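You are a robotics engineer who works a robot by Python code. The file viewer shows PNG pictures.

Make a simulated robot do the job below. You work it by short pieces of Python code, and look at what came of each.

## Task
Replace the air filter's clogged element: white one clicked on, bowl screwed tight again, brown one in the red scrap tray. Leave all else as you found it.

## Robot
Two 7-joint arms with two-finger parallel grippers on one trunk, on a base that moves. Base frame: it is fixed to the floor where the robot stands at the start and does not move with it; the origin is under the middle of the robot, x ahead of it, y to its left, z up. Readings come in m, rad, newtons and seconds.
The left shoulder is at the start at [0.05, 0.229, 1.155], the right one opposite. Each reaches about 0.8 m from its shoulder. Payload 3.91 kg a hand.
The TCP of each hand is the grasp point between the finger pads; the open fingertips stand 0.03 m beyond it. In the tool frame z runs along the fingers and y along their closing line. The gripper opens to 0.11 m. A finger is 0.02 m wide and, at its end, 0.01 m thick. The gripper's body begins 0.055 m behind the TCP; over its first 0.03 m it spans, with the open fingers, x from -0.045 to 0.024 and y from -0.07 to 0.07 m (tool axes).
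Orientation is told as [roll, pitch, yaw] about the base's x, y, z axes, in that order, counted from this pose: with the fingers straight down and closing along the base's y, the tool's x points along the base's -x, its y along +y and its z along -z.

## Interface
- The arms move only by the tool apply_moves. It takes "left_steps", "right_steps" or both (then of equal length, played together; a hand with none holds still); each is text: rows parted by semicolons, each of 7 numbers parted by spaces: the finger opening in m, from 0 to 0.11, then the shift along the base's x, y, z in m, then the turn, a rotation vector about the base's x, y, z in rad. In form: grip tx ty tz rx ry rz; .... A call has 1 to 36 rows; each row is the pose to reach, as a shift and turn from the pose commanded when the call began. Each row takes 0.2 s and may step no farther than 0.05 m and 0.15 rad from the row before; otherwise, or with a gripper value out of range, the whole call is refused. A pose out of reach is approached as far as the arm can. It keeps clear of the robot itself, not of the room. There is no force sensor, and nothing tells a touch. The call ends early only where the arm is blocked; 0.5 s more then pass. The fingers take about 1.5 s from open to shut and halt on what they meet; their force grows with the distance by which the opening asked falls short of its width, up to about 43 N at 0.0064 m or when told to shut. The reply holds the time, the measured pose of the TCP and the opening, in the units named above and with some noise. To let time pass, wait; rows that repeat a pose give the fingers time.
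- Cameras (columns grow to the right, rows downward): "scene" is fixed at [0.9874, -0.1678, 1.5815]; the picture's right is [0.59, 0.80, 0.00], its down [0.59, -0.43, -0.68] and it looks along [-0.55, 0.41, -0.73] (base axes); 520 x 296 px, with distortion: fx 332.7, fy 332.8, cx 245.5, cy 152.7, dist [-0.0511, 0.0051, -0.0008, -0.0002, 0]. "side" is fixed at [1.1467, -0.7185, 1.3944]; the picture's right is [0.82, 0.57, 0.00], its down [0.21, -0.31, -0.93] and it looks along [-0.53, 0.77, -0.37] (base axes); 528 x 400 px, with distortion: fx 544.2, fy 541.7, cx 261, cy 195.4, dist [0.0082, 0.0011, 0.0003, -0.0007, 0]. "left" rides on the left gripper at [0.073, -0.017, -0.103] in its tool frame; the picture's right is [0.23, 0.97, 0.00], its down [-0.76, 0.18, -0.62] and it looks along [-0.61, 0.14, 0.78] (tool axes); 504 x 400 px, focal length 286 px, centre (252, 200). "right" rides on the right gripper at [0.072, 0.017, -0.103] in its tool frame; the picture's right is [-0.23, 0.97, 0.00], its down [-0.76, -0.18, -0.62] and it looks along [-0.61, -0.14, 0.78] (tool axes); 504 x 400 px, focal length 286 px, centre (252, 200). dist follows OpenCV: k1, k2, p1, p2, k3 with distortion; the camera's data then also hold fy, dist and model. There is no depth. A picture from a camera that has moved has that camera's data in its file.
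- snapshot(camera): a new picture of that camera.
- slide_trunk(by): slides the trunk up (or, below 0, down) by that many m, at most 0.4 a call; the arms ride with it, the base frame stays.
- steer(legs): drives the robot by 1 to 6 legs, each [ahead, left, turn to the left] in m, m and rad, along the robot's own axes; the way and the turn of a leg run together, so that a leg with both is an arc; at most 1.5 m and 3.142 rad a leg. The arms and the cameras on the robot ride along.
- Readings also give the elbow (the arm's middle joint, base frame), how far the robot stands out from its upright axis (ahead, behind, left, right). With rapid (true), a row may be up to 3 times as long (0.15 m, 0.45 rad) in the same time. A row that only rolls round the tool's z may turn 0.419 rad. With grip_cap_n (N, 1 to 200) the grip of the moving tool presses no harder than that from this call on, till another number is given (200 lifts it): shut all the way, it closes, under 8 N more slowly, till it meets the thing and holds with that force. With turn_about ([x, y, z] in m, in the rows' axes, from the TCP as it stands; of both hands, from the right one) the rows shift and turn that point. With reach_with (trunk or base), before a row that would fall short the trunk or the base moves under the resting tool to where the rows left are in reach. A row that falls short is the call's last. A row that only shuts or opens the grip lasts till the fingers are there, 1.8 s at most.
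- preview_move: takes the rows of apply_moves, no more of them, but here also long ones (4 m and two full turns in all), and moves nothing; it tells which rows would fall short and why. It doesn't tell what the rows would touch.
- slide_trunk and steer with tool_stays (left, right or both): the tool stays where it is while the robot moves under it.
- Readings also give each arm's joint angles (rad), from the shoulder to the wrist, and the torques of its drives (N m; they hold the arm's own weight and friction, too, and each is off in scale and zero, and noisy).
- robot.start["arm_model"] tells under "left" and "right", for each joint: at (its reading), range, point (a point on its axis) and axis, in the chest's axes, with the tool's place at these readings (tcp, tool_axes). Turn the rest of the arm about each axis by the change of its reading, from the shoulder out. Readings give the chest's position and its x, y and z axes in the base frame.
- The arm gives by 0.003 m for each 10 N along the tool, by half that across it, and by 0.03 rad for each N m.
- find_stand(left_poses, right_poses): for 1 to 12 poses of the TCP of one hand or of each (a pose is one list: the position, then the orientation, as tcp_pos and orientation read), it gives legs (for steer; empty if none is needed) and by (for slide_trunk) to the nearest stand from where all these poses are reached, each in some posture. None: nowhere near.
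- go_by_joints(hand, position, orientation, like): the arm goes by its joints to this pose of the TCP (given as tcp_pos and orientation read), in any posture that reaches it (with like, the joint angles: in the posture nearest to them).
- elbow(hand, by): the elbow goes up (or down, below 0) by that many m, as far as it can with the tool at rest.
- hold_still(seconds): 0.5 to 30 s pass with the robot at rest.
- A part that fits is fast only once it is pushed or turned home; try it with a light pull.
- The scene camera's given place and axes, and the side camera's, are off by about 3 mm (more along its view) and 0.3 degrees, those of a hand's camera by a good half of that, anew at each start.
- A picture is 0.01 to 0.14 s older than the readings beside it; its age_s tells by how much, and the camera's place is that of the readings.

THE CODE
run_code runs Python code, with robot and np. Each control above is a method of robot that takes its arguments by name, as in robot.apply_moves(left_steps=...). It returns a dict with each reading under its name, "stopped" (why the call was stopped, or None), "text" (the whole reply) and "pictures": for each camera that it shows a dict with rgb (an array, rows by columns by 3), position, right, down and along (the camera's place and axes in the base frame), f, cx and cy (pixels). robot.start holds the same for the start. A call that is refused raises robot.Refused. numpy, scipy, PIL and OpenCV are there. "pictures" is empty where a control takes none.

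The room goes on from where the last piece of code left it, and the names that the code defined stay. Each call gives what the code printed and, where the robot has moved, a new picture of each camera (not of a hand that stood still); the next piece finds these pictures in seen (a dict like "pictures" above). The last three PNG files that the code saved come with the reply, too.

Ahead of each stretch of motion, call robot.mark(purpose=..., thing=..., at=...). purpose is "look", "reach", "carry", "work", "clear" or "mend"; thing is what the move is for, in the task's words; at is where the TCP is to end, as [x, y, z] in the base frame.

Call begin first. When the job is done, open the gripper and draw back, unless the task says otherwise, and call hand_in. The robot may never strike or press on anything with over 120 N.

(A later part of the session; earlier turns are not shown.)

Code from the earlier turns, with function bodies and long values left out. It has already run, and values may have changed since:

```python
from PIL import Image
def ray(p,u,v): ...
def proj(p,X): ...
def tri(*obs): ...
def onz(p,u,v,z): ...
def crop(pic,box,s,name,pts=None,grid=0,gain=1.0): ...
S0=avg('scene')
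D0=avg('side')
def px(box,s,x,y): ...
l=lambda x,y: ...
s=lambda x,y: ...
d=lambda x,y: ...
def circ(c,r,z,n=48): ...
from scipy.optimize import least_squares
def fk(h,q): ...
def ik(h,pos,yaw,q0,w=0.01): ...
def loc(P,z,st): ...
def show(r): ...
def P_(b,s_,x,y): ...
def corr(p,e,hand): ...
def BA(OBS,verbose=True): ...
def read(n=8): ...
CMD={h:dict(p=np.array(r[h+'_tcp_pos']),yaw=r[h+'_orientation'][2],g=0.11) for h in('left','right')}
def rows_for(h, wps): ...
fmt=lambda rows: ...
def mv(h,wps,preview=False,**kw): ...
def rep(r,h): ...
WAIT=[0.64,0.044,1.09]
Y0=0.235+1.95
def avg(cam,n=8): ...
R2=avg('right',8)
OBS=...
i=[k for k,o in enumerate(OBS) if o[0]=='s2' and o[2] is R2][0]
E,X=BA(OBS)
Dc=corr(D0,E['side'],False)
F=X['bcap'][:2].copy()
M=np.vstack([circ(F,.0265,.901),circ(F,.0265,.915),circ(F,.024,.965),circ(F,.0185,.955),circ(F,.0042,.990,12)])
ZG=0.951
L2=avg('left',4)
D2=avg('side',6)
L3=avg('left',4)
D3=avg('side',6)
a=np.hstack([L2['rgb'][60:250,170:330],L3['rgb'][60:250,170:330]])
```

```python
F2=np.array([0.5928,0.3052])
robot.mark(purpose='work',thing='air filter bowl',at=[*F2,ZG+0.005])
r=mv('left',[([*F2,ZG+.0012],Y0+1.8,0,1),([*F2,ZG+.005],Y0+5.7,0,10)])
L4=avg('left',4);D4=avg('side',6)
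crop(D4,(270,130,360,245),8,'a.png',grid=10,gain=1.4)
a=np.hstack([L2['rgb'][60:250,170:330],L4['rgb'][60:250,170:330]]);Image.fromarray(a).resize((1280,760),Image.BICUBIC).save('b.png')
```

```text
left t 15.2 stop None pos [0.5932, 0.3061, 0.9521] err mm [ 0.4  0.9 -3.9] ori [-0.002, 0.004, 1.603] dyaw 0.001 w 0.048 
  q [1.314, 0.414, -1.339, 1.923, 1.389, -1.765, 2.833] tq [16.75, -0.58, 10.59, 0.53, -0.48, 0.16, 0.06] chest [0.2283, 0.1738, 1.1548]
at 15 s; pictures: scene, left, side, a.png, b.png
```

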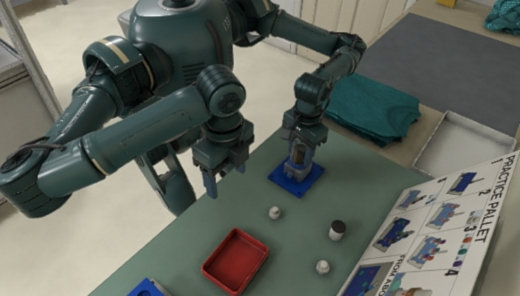

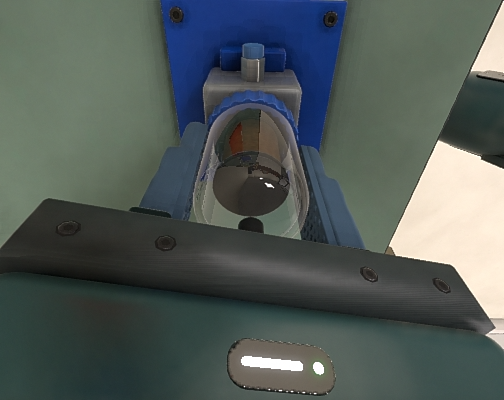

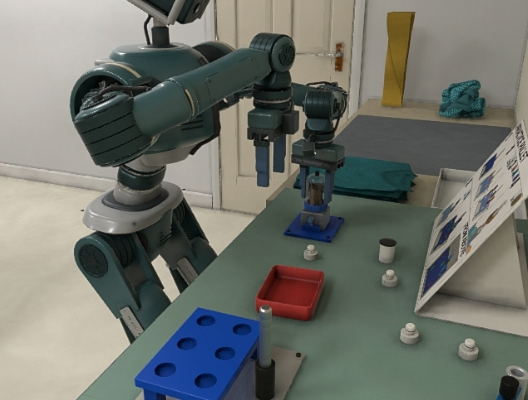

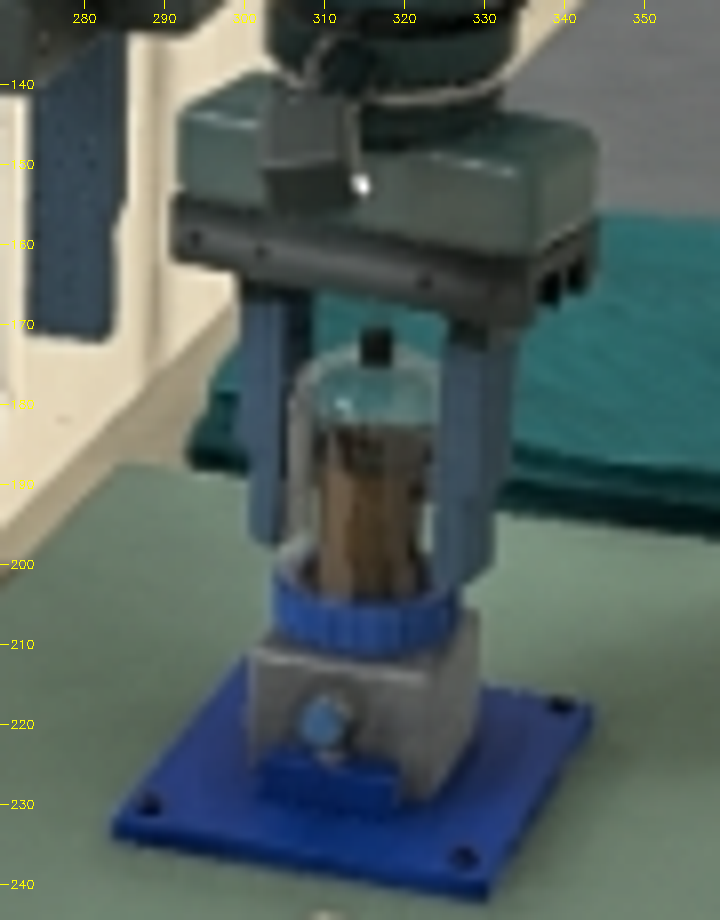

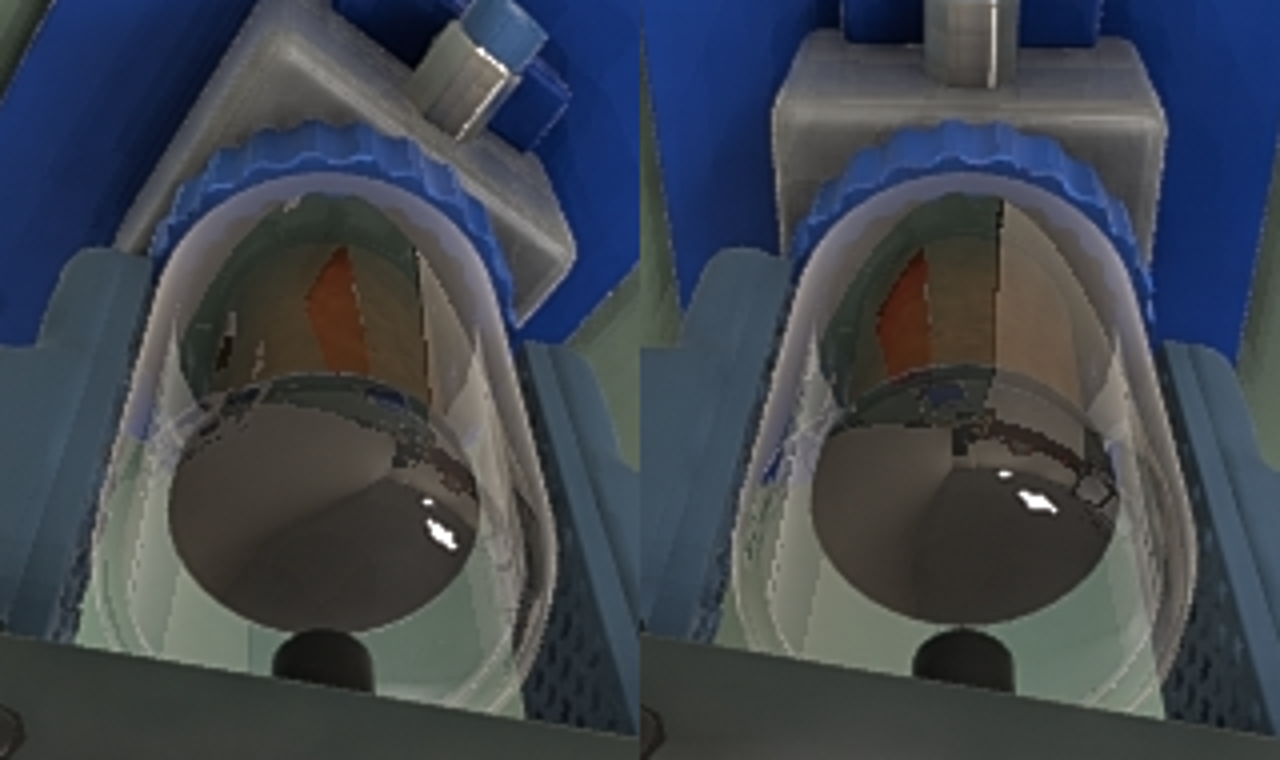

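```python
F2=np.array([0.5928,0.3056]);z1=0.9528
robot.mark(purpose='work',thing='air filter bowl',at=[*F2,z1+0.005])
r=mv('left',[([*F2,z1],Y0+5.7,0.048,1),([*F2,z1],Y0+5.7,0.062,1),([*F2,z1],Y0,0.062,14),([*F2,z1],Y0,0.0,1)])
zg2=r['left_tcp_pos'][2];L5=r['pictures']['left'];log=[]
for a in(1.9,3.8,5.7):
    r=mv('left',[([*F2,z1+.004+a*.0003],Y0+a,0,5)])
    dz=r['left_tcp_pos'][2]-zg2;log.append((a,dz));print('rise',dz)
    if dz>0.0028+a*.0003: break
L6=avg('left',4);D6=avg('side',6)
crop(D6,(270,130,360,245),8,'a.png',grid=10,gain=1.4)
a=np.hstack([L5['rgb'][60:250,170:330],L6['rgb'][60:250,170:330]]);Image.fromarray(a).resize((1280,760),Image.BICUBIC).save('b.png')
```

```text
left t 20.1 stop None pos [0.5924, 0.3059, 0.9528] err mm [-0.4  0.3  0. ] ori [0.0, -0.002, 2.185] dyaw 0.0 w 0.0475 
  q [1.492, 0.435, -1.522, 1.922, 1.51, -1.611, -2.854] tq [13.35, 0.19, 7.27, -0.03, -0.01, -0.06, 0.03] chest [0.2294, 0.1728, 1.1561]
Traceback (most recent call last):
  File "code17", line 5, in <module>
    zg2=r['left_tcp_pos'][2];L5=r['pictures']['left'];log=[]
                                ~~~~~~~~~~~~~^^^^^^^^
KeyError: 'left'
at 20 s; pictures: scene, left, side
```

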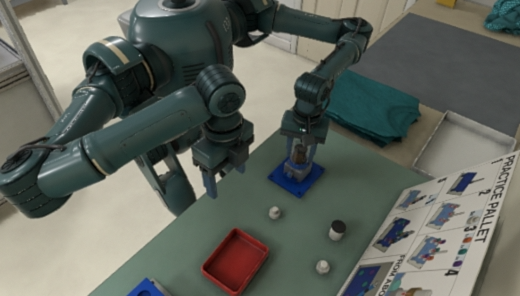

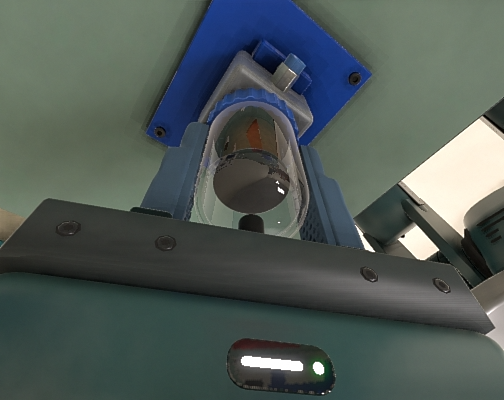

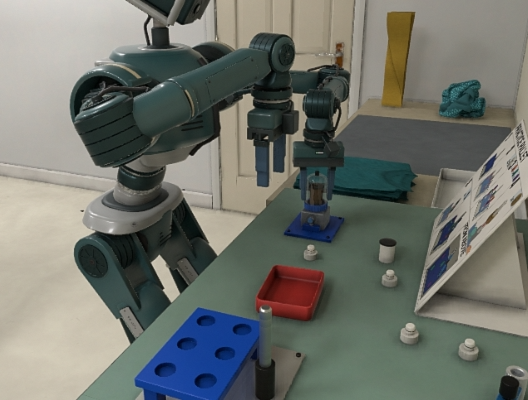

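```python
zg2=0.9528;L5=avg('left',4);log=[]
for a in(1.9,3.8,5.7):
    r=mv('left',[([*F2,z1+.004+a*.0003],Y0+a,0,5)])
    dz=r['left_tcp_pos'][2]-zg2;log.append((a,dz));print('rise',dz)
    if dz>0.0028+a*.0003: break
L6=avg('left',4);D6=avg('side',6)
crop(D6,(270,130,360,245),8,'a.png',grid=10,gain=1.4)
a=np.hstack([L5['rgb'][60:250,170:330],L6['rgb'][60:250,170:330]]);Image.fromarray(a).resize((1280,760),Image.BICUBIC).save('b.png')
```

```text
left t 21.6 stop None pos [0.5931, 0.306, 0.9528] err mm [ 0.3  0.4 -4.6] ori [0.0, -0.002, -2.2] dyaw -0.002 w 0.0475 
  q [1.433, 0.431, -1.466, 1.922, 1.47, -1.656, -0.955] tq [16.88, 0.17, 10.82, 0.15, -0.22, -0.21, 0.04] chest [0.2296, 0.1737, 1.157]
rise 0.0
left t 23.1 stop None pos [0.5932, 0.3058, 0.9545] err mm [ 0.4  0.2 -3.4] ori [0.001, -0.002, -0.295] dyaw 0.003 w 0.0475 
  q [1.41, 0.426, -1.426, 1.923, 1.459, -1.693, 0.948] tq [17.34, -1.32, 11.06, 1.19, 0.21, 0.28, 0.09] chest [0.2286, 0.1742, 1.1535]
rise 0.0017000000000000348
left t 24.5 stop None pos [0.5939, 0.3066, 0.9548] err mm [ 1.1  1.  -3.7] ori [0.0, 0.0, 1.601] dyaw -0.001 w 0.0475 
  q [1.354, 0.417, -1.361, 1.922, 1.422, -1.752, 2.836] tq [17.26, -1.71, 11.19, 0.77, 0.04, 0.53, 0.07] chest [0.2285, 0.1742, 1.1533]
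rise 0.0020000000000000018
at 24 s; pictures: scene, left, side, a.png, b.png
```

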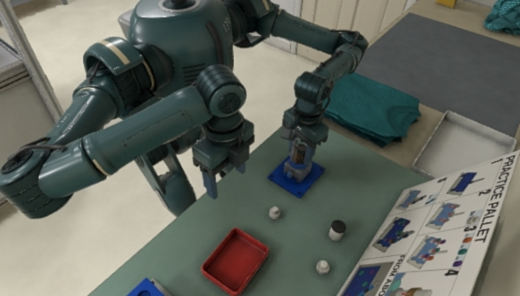

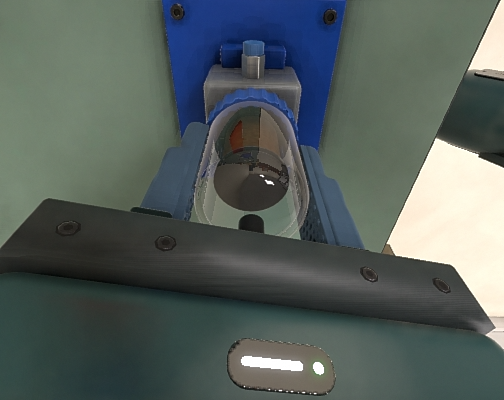

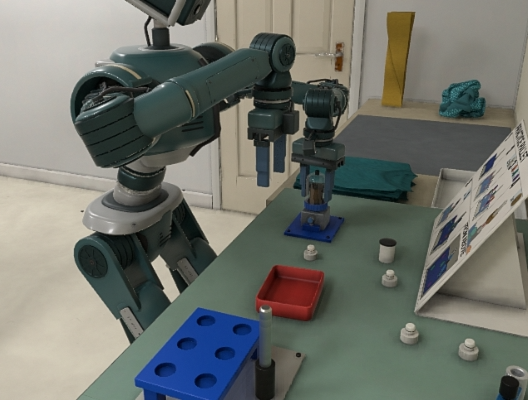

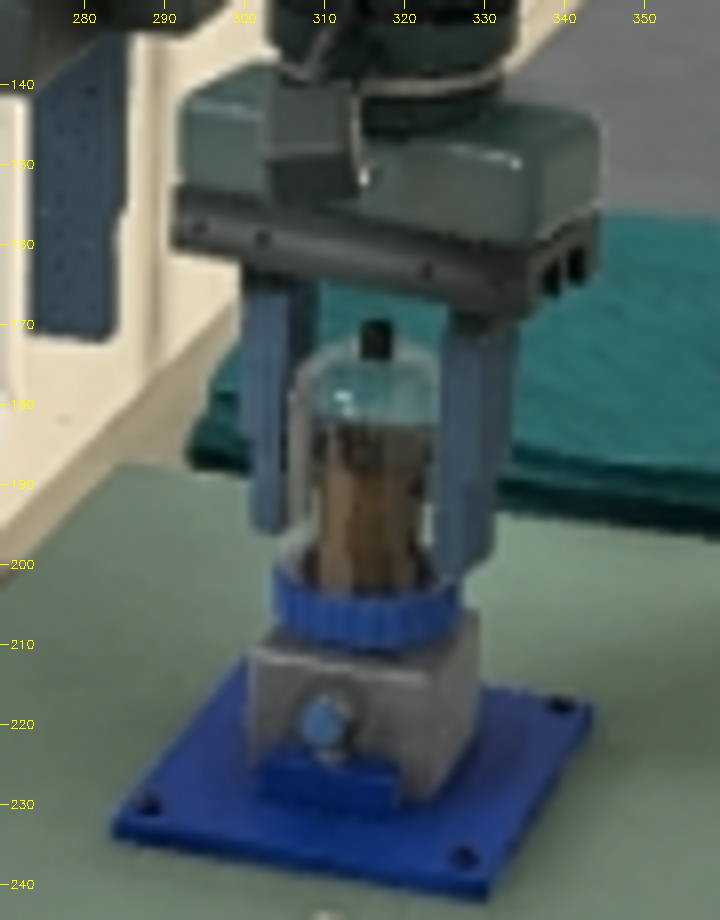

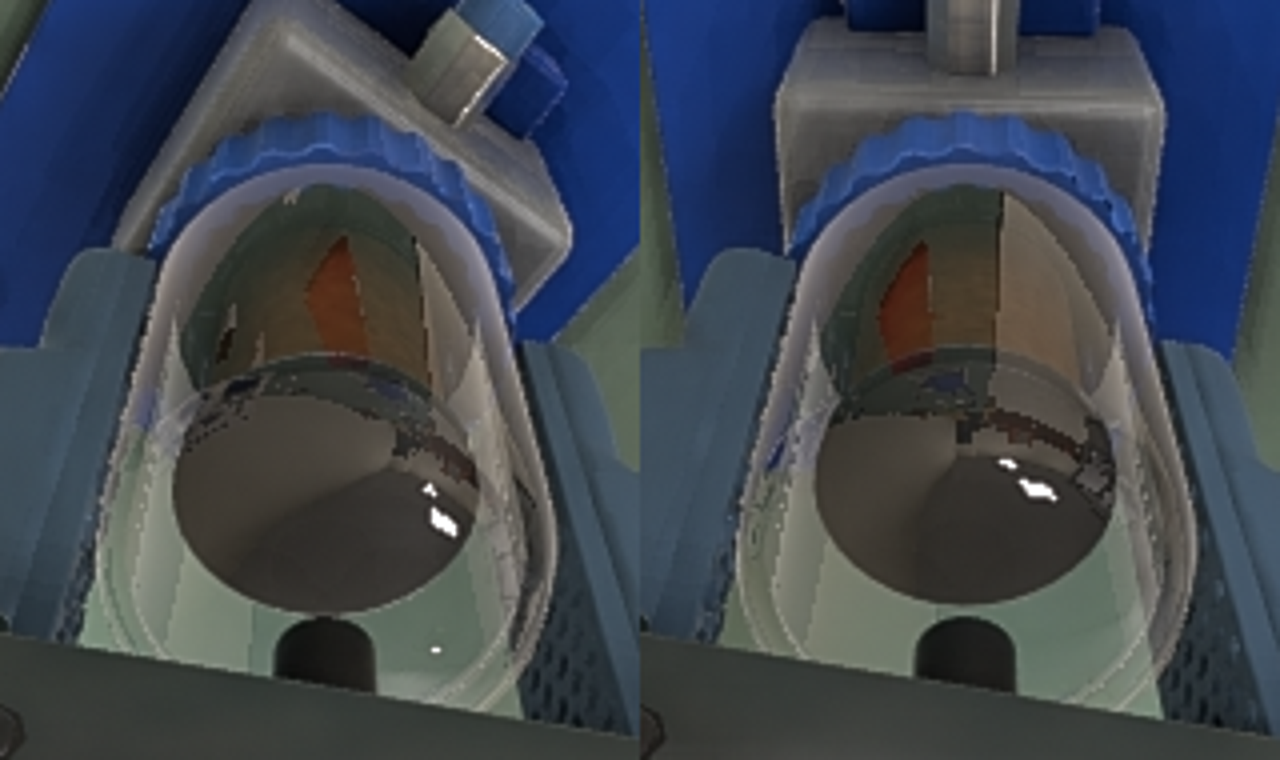

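```python
F2=np.array([0.5928,0.3058]);z2=0.9543
robot.mark(purpose='work',thing='air filter bowl',at=[*F2,z2+0.005])
r=mv('left',[([*F2,z2],Y0+5.7,0.048,1),([*F2,z2],Y0+5.7,0.062,1),([*F2,z2],Y0,0.062,14),([*F2,z2],Y0,0.0,1)])
zg3=r['left_tcp_pos'][2];g3=r;L7=avg('left',4)
for a in(1.9,3.8,5.7):
    r=mv('left',[([*F2,z2+.004+a*.0003],Y0+a,0,5)])
    dz=r['left_tcp_pos'][2]-z2;log.append((a,dz));print('rise',dz)
    if dz>0.0026+a*.0003: break
L8=avg('left',4);D8=avg('side',6)
crop(D8,(270,130,360,245),8,'a.png',grid=10,gain=1.4)
a=np.hstack([L7['rgb'][60:250,170:330],L8['rgb'][60:250,170:330]]);Image.fromarray(a).resize((1280,760),Image.BICUBIC).save('b.png')
```

```text
left t 29.6 stop None pos [0.5939, 0.3063, 0.9552] err mm [1.1 0.5 0.9] ori [-0.003, 0.0, 2.186] dyaw 0.001 w 0.0478 
  q [1.482, 0.435, -1.511, 1.922, 1.499, -1.62, -2.85] tq [11.14, 0.23, 5.47, -0.37, -0.1, 0.16, -0.09] chest [0.2293, 0.1731, 1.1565]
left t 31.1 stop None pos [0.5926, 0.3062, 0.958] err mm [-0.2  0.4 -0.9] ori [-0.001, -0.002, -2.198] dyaw 0.0 w 0.0478 
  q [1.464, 0.433, -1.473, 1.92, 1.499, -1.653, -0.955] tq [12.4, -0.01, 6.21, -0.24, -0.04, 0.11, -0.01] chest [0.2277, 0.1738, 1.1541]
rise 0.0036999999999999256
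at 31 s; pictures: scene, left, side, a.png, b.png
```

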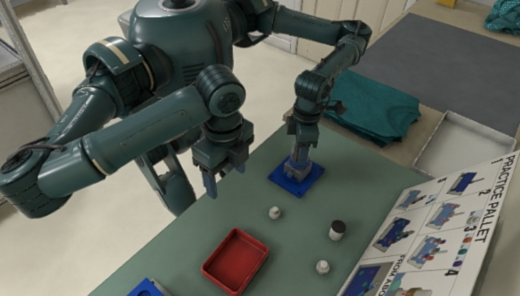

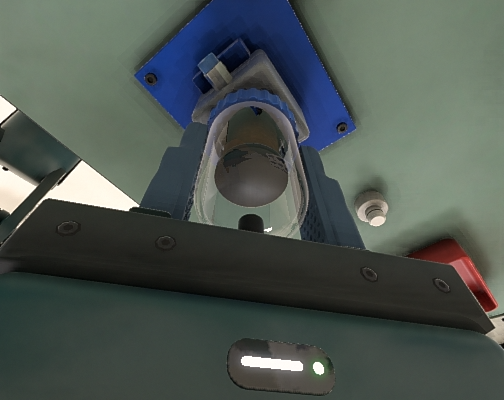

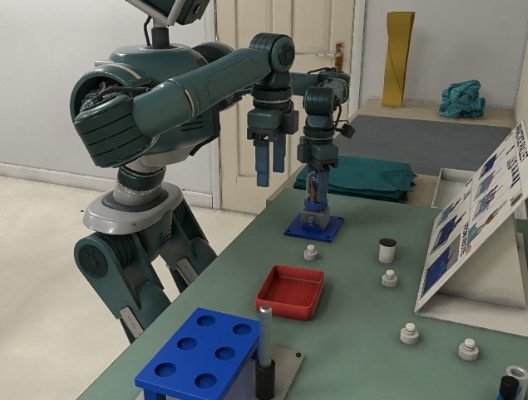

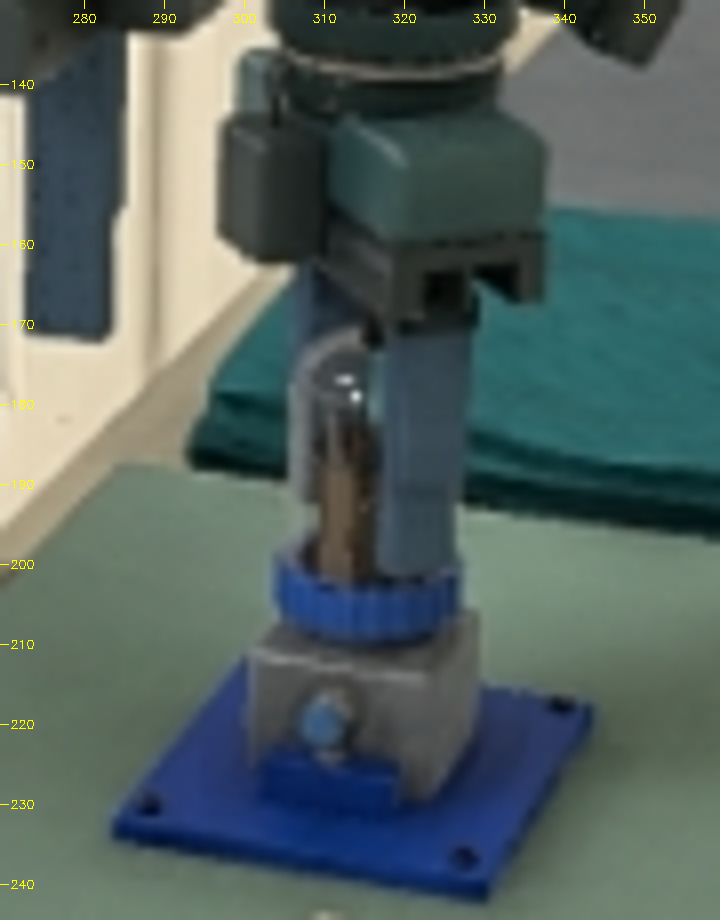

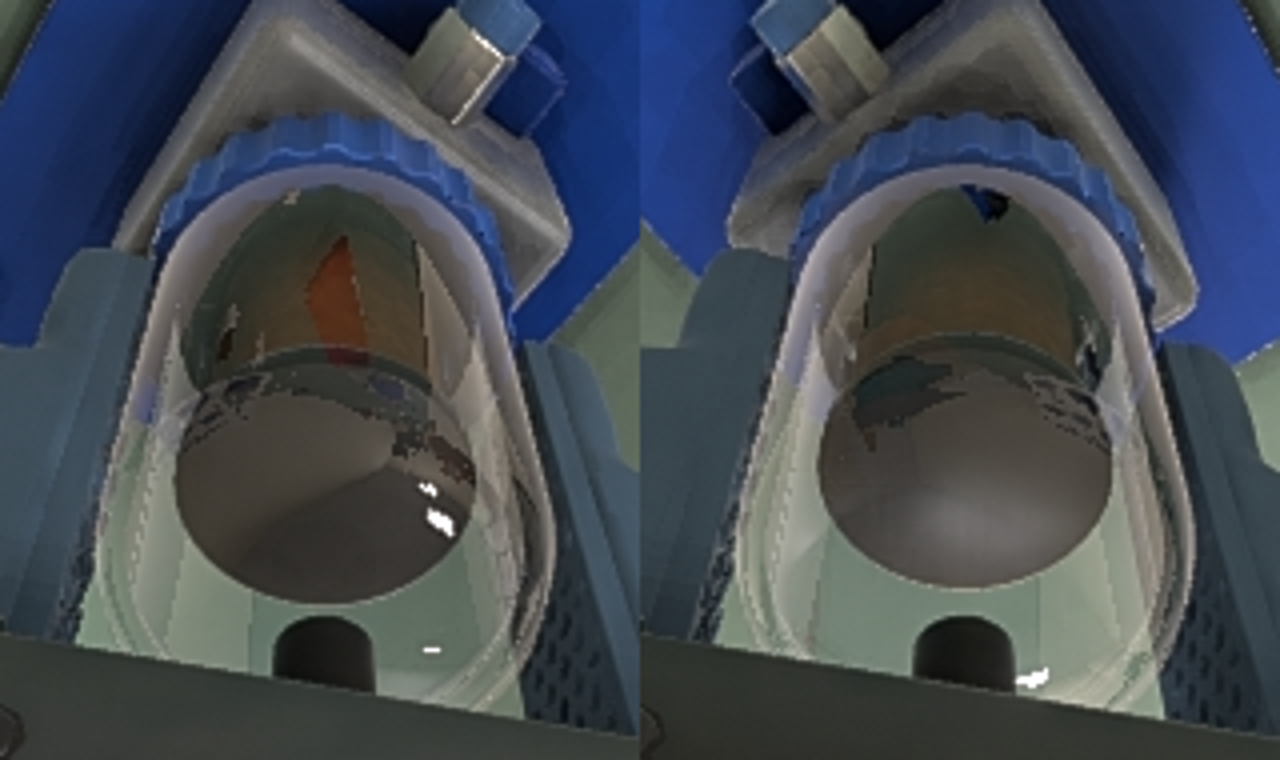

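```python
def mv2(wl,wr,preview=False,**kw):
    a,ea=rows_for('left',wl);b,eb=rows_for('right',wr);assert len(a)==len(b),(len(a),len(b))
    if preview:
        print(robot.preview_move(left_steps=fmt(a),right_steps=fmt(b))['text']);return
    r=robot.apply_moves(left_steps=fmt(a),right_steps=fmt(b),**kw);CMD['left']=ea;CMD['right']=eb
    rep(r,'left');rep(r,'right');return r
YB=Y0+1.9;PARK=np.array([0.515,0.535,1.045]);YR=0.235
F3=np.array([0.5926,0.3058])
wl=[([*F2,.975],YB,0,1),([*F2,1.03],YB,0,2),([F2[0]-.008,F2[1]+.025,1.042],YB,0,1),(PARK,YB,0,6)]
wr=[(WAIT,YR,.07,3),([WAIT[0]-.004,WAIT[1]+.02,1.088],YR,.07,1),([F3[0]+.004,F3[1]-.02,1.035],YR,.062,5),([*F3,1.02],YR,.06,1)]
mv2(wl,wr,preview=True)
robot.mark(purpose='carry',thing='air filter bowl',at=list(map(float,PARK)))
r=mv2(wl,wr)
R3=avg('right',6);D9=avg('side',8);S9=avg('scene',8)
crop(D9,(280,150,350,245),10,'a.png',grid=10,gain=1.4)
crop(R3,(170,20,340,190),6,'b.png',grid=10,gain=1.4)
```

```text
every row is in reach
left t 34.0 stop None pos [0.5159, 0.5346, 1.0469] err mm [ 0.9 -0.4  1.9] ori [-0.001, -0.001, -2.202] dyaw -0.004 w 0.0478 
  q [1.567, 1.203, -1.279, 2.14, 1.728, -1.813, -1.48] tq [8.39, 0.23, 5.37, -1.3, -0.07, 0.05, 0.05] chest [0.2285, 0.1732, 1.1552]
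right t 34.0 stop None pos [0.5898, 0.3078, 1.0189] err mm [-2.8  2.  -1.1] ori [-0.002, 0.001, 0.234] dyaw -0.001 w 0.0605 
  q [1.686, 0.14, -1.525, 1.684, -1.45, 1.62, -1.588] tq [13.58, 1.24, 6.75, 0.16, 0.08, -0.02, -0.03] chest [0.2285, 0.1732, 1.1552]
at 34 s; pictures: scene, right, left, side, a.png, b.png
```

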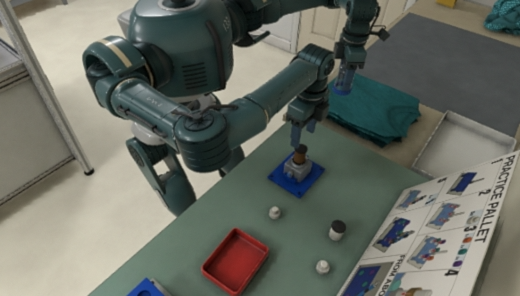

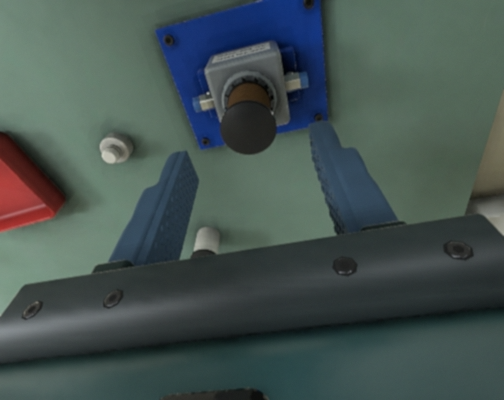

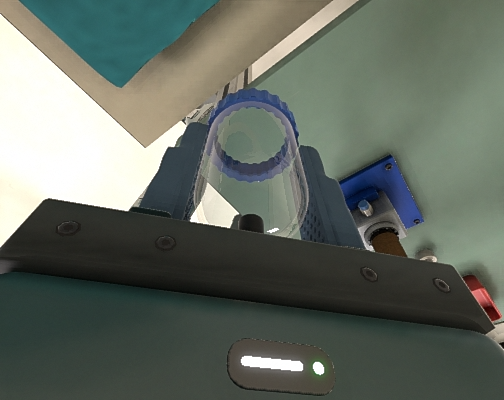

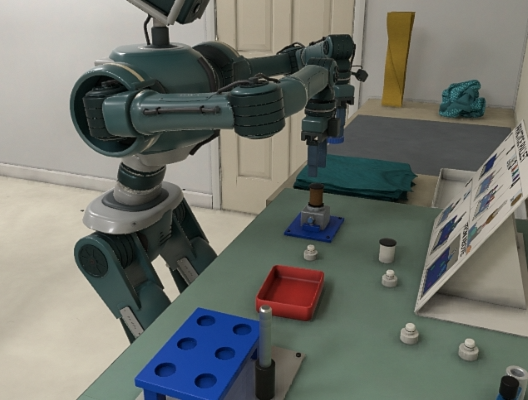

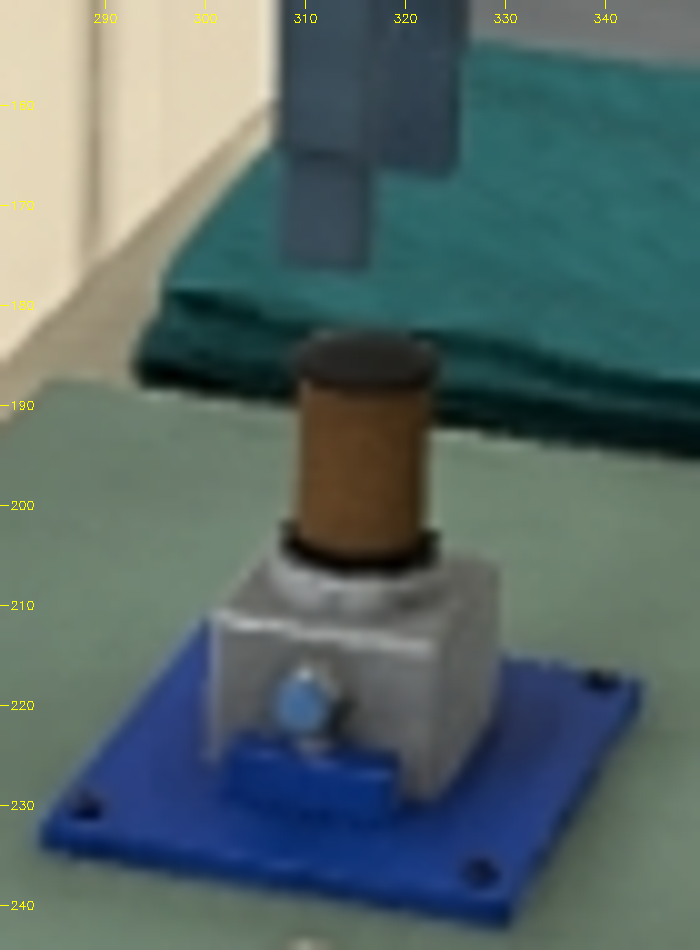

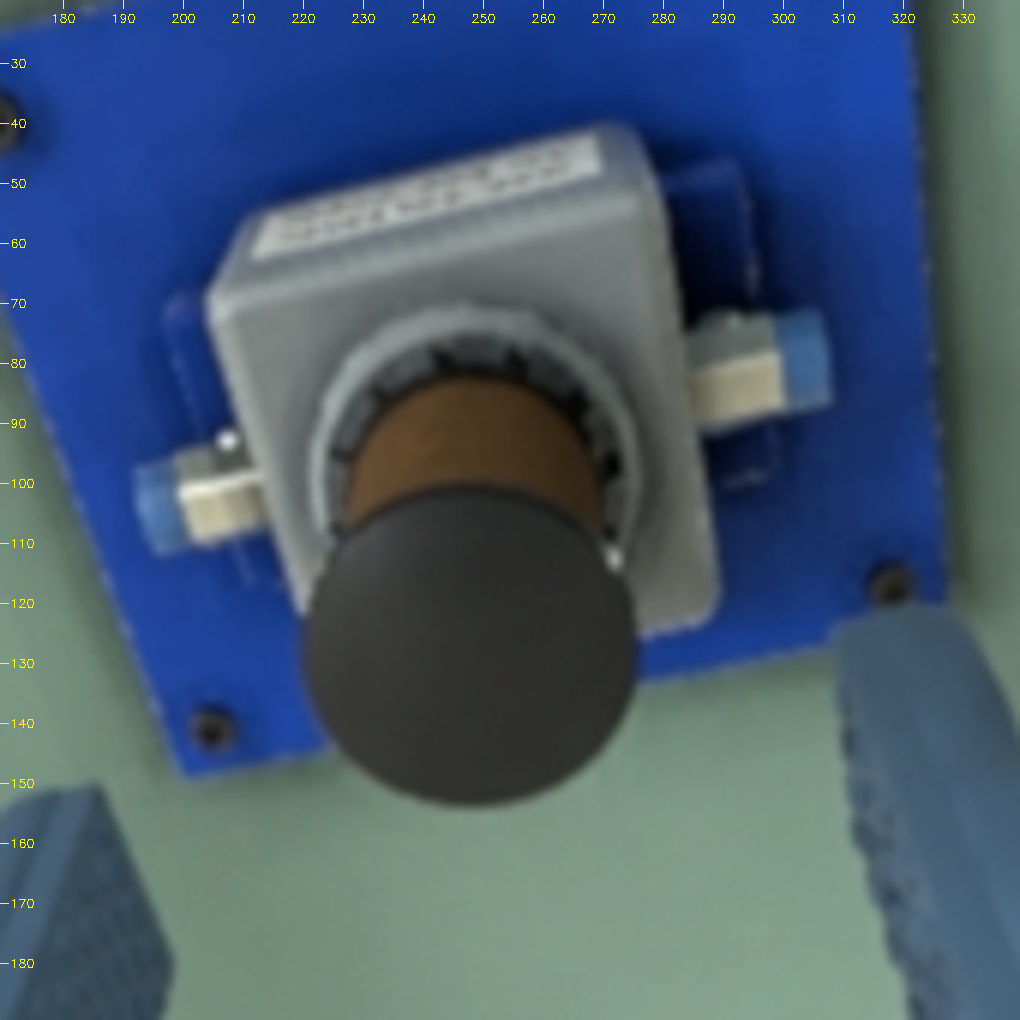

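```python
from scipy.ndimage import map_coordinates
def edges(pic,c,rad,z,angs,w=4,sign=1):
    g=pic['rgb'].astype(float).mean(2);out=[]
    c0=proj(pic,[[c[0],c[1],z]])[0]
    for a in angs:
        p=proj(pic,[[c[0]+rad*np.cos(a),c[1]+rad*np.sin(a),z]])[0];n=(p-c0)/np.linalg.norm(p-c0)
        ts=np.arange(-w,w+.01,.1);v=map_coordinates(g,[p[1]+ts*n[1],p[0]+ts*n[0]],order=3)
        dv=np.gradient(v)*sign;k=np.argmax(dv)
        if 0<k<len(ts)-1 and dv[k]>0.5: out.append(p+ts[k]*n)
    return np.array(out)
def fitcap(pic,c,rad,z,angs,fix='z',w=4):
    for it in range(2):
        e=edges(pic,c,rad,z,angs,w if it==0 else 2)
        def f(x):
            zz,rr=(z,x[2]) if fix=='z' else (x[2],rad)
            P=np.array([(lambda o,d:o+d*(zz-o[2])/d[2])(*ray(pic,*u)) for u in e])
            return (np.linalg.norm(P[:,:2]-x[:2],axis=1)-rr)*1000
        s_=least_squares(f,[c[0],c[1],rad if fix=='z' else z],loss='soft_l1',f_scale=.1,x_scale=.001)
        c=s_.x[:2]
        if fix=='z':rad=s_.x[2]
        else:z=s_.x[2]
    return c.round(4),round(rad,5),round(z,4),round(float(np.median(np.abs(s_.fun))),3),e
Rc=corr(R3,E['right'],True)
angs=np.linspace(-2.0,2.0,60)+YR
c,rad,z,res,e=fitcap(Rc,F3,.0175,.9542,angs);print(c,rad,z,res,len(e))
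print('tcp from cam',R3['position'],R3['along'])
for n,uv in(('s2',px((170,20),6,212,729)),('s3',px((170,20),6,890,583))):print(n,onz(Rc,*uv,.8582),X[n].round(4))
crop(R3,(200,60,300,165),9,'a.png',pts=e,gain=1.5)
```

```text
[0.5925 0.3064] 0.01741 0.9542 0.062 60
tcp from cam [0.5152 0.3081 1.1215] [ 0.6244  0.0016 -0.7811]
s2 [0.6501 0.2619 0.8582] [0.6497 0.262  0.8583]
s3 [0.6237 0.3714 0.8582] [0.6238 0.3709 0.8582]
at 34 s; pictures: a.png
```

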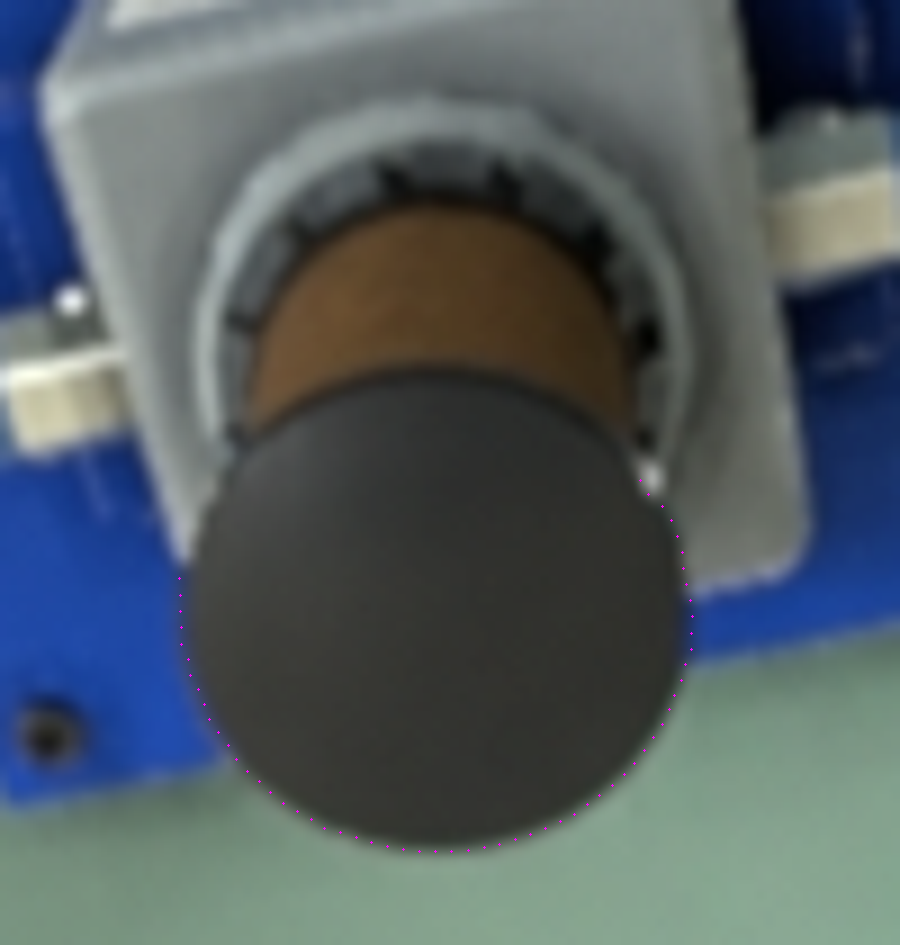

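```python
F3=np.array([0.5926,0.3060]);ZE=0.950
CMD['right']['p']=np.array([0.5903,0.3075,1.0192])
robot.mark(purpose='reach',thing='brown element',at=[*F3,ZE])
r=mv('right',[([*F3,.985],YR,.055,1),([*F3,.96],YR,.05,1),([*F3,ZE],YR,.048,1)])
R4=avg('right',6);r4=r
c,rad,z,res,e=fitcap(corr(R4,E['right'],True),F3,.0174,.9542,np.r_[np.linspace(-1.1,1.1,40)]+YR,w=5);print(c,rad,z,res,len(e))
crop(R4,(170,70,340,260),5,'a.png',pts=e,gain=1.5)
```

```text
right t 35.2 stop None pos [0.5937, 0.3052, 0.9504] err mm [ 1.1 -0.8  0.4] ori [-0.003, -0.001, 0.235] dyaw 0.0 w 0.0485 
  q [1.578, 0.148, -1.625, 1.693, -1.573, 1.52, -1.593] tq [13.2, -0.2, 6.95, 0.81, 0.07, -0.06, 0.09] chest [0.2286, 0.1733, 1.1552]
[0.5937 0.3052] 0.01763 0.9542 0.04 40
at 35 s; pictures: scene, right, side, a.png
```

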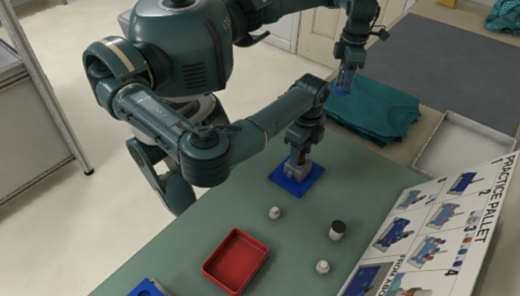

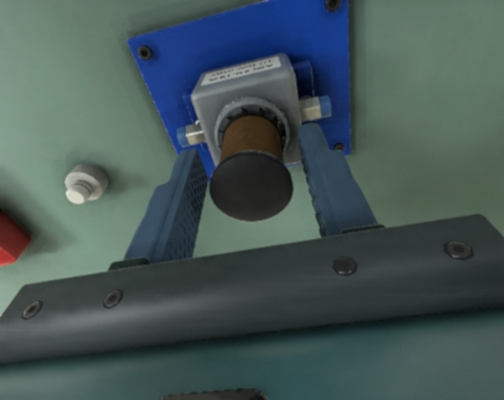

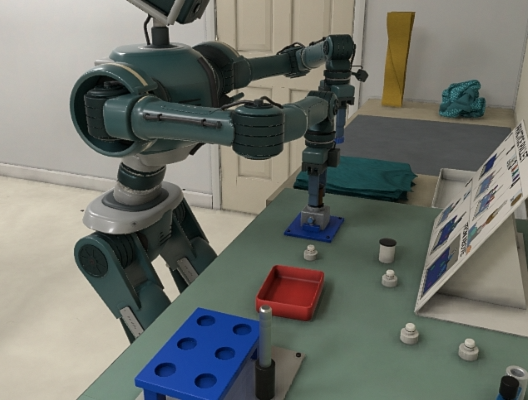

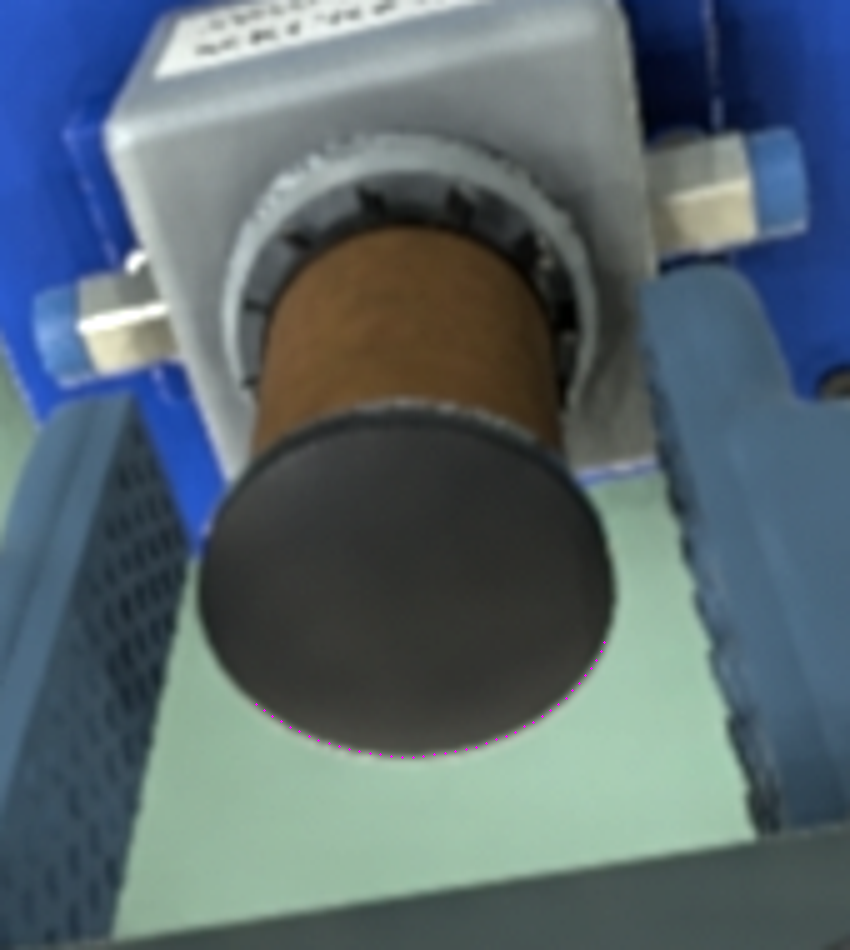

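```python
robot.mark(purpose='work',thing='brown element',at=[*F3,1.01])
r5=r=mv('right',[([*F3,ZE],YR,0.0,1)])
R5=avg('right',6);D10=avg('side',8);S10=avg('scene',8)
r=mv('right',[([*F3,ZE+.015],YR,0,3),([*F3,ZE+.06],YR,0,3)])
R6=avg('right',6);D11=avg('side',8);S11=avg('scene',8)
crop(D11,(280,140,350,245),10,'a.png',grid=10,gain=1.4)
a=np.hstack([R5['rgb'][50:250,170:330],R6['rgb'][50:250,170:330]]);Image.fromarray(a).resize((1280,800),Image.BICUBIC).save('b.png')
crop(S11,(262,115,332,205),11,'c.png',grid=10,gain=1.5)
```

```text
right t 36.0 stop None pos [0.5957, 0.307, 0.9507] err mm [3.1 1.  0.7] ori [-0.001, -0.001, 0.235] dyaw 0.0 w 0.0334 
  q [1.576, 0.147, -1.625, 1.693, -1.573, 1.518, -1.593] tq [13.16, 1.19, 6.39, 0.74, 0.21, 0.58, 0.05] chest [0.2285, 0.1736, 1.1552]
right t 37.7 stop None pos [0.5959, 0.3043, 1.0111] err mm [ 3.3 -1.7  1.1] ori [-0.001, -0.001, 0.235] dyaw 0.0 w 0.0334 
  q [1.67, 0.15, -1.534, 1.684, -1.47, 1.611, -1.602] tq [12.7, -0.11, 7.51, -0.13, 0.08, 0.0, 0.03] chest [0.2286, 0.1733, 1.1552]
at 38 s; pictures: scene, right, side, a.png, b.png, c.png
```

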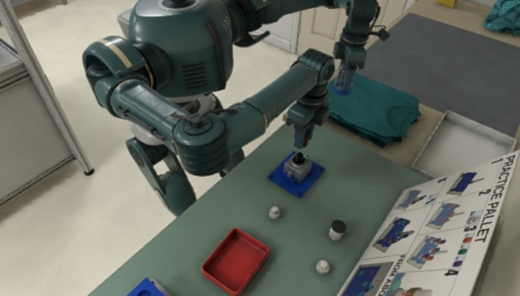

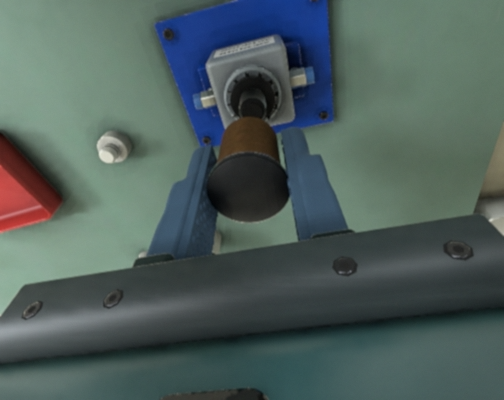

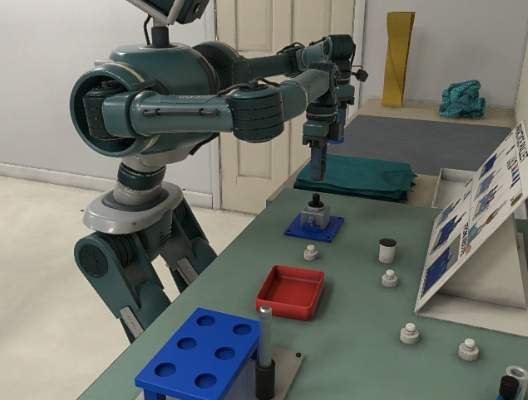

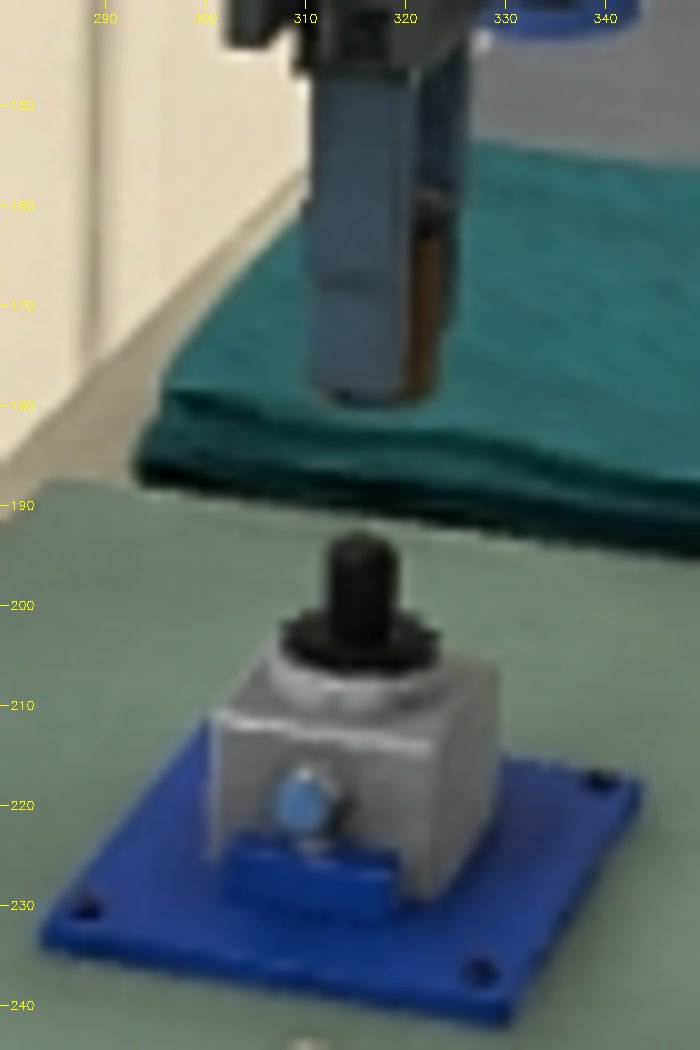

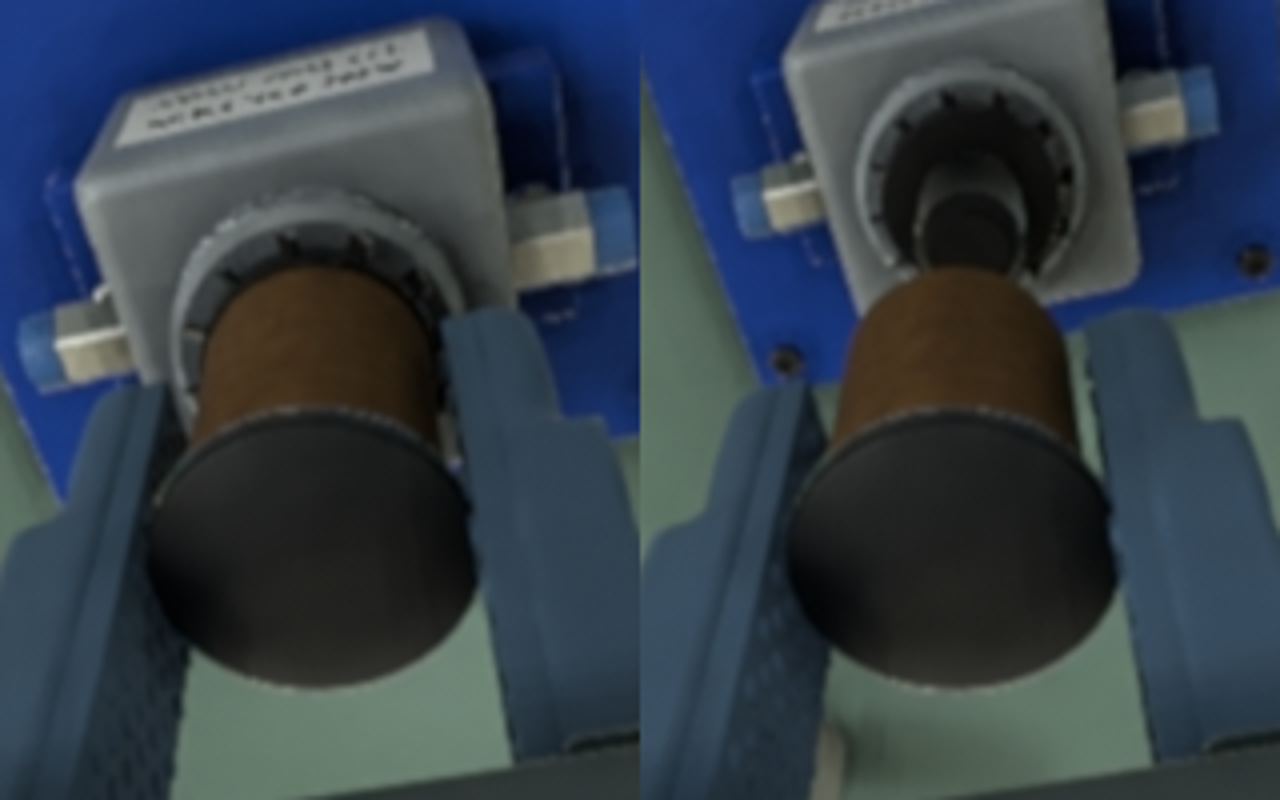

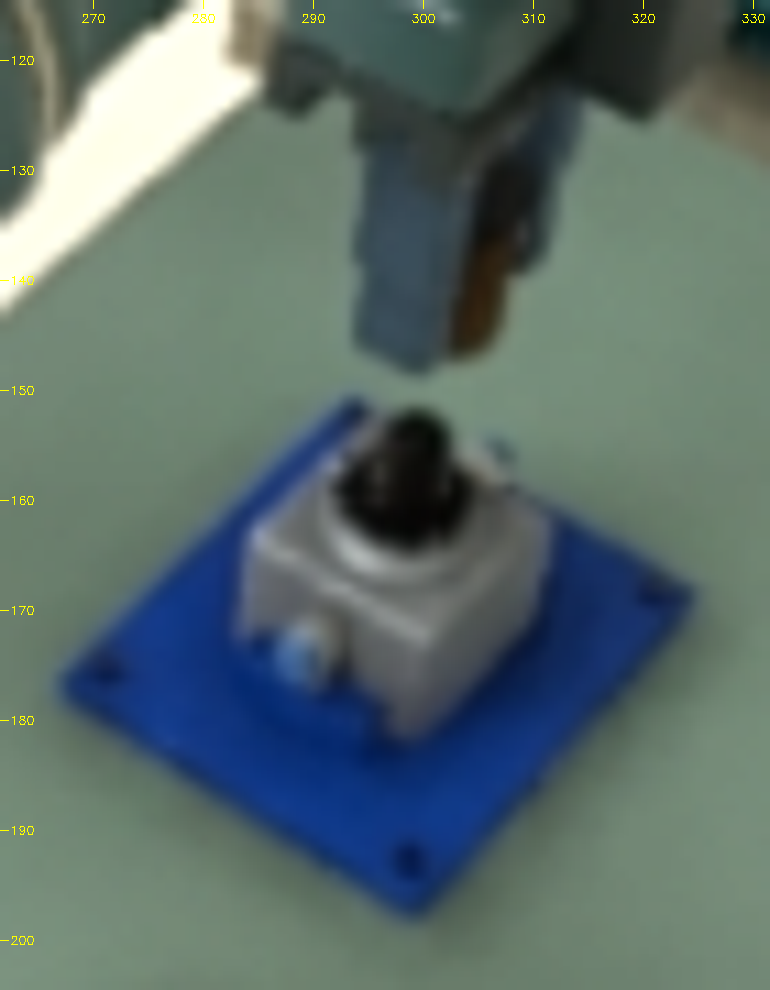

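```python
T=np.array([0.708,0.013]);W=X['wcap'][:2].copy()
CMD['right']['p']=CMD['right']['p']+np.array([0.0012,-0.0005,0.0005])
REFP=CMD['right']['p'].copy()   # tracked command at the reference picture R6
P0=REFP
wp=[([P0[0]+.01,P0[1]-.025,1.012],YR,0,1),([T[0]-.012,T[1]+.035,.965],YR+.04,0,6),([T[0]-.002,T[1]+.005,.935],YR+.05,0,1),([*T,.905],YR+.05,0,1),([*T,.892],YR+.05,0,1)]
mv('right',wp+[([*T,.96],YR,.055,2),([*W,.95],YR,.055,6),([*W,.886],YR,.05,2)],preview=True)
robot.mark(purpose='carry',thing='brown element',at=[*T,.892])
r=mv('right',wp)
S12=avg('scene',4);crop(S12,(180,180,290,296),8,'a.png',gain=1.4)
```

```text
every row is in reach
right t 40.2 stop None pos [0.7097, 0.0096, 0.8919] err mm [ 1.7 -3.4 -0.1] ori [-0.003, -0.004, 0.286] dyaw 0.001 w 0.0334 
  q [1.442, 1.026, -1.655, 1.89, -1.702, 1.405, -2.316] tq [9.74, 0.3, 5.72, 1.75, 0.19, 0.08, 0.09] chest [0.2283, 0.173, 1.157]
at 40 s; pictures: scene, right, side, a.png
```

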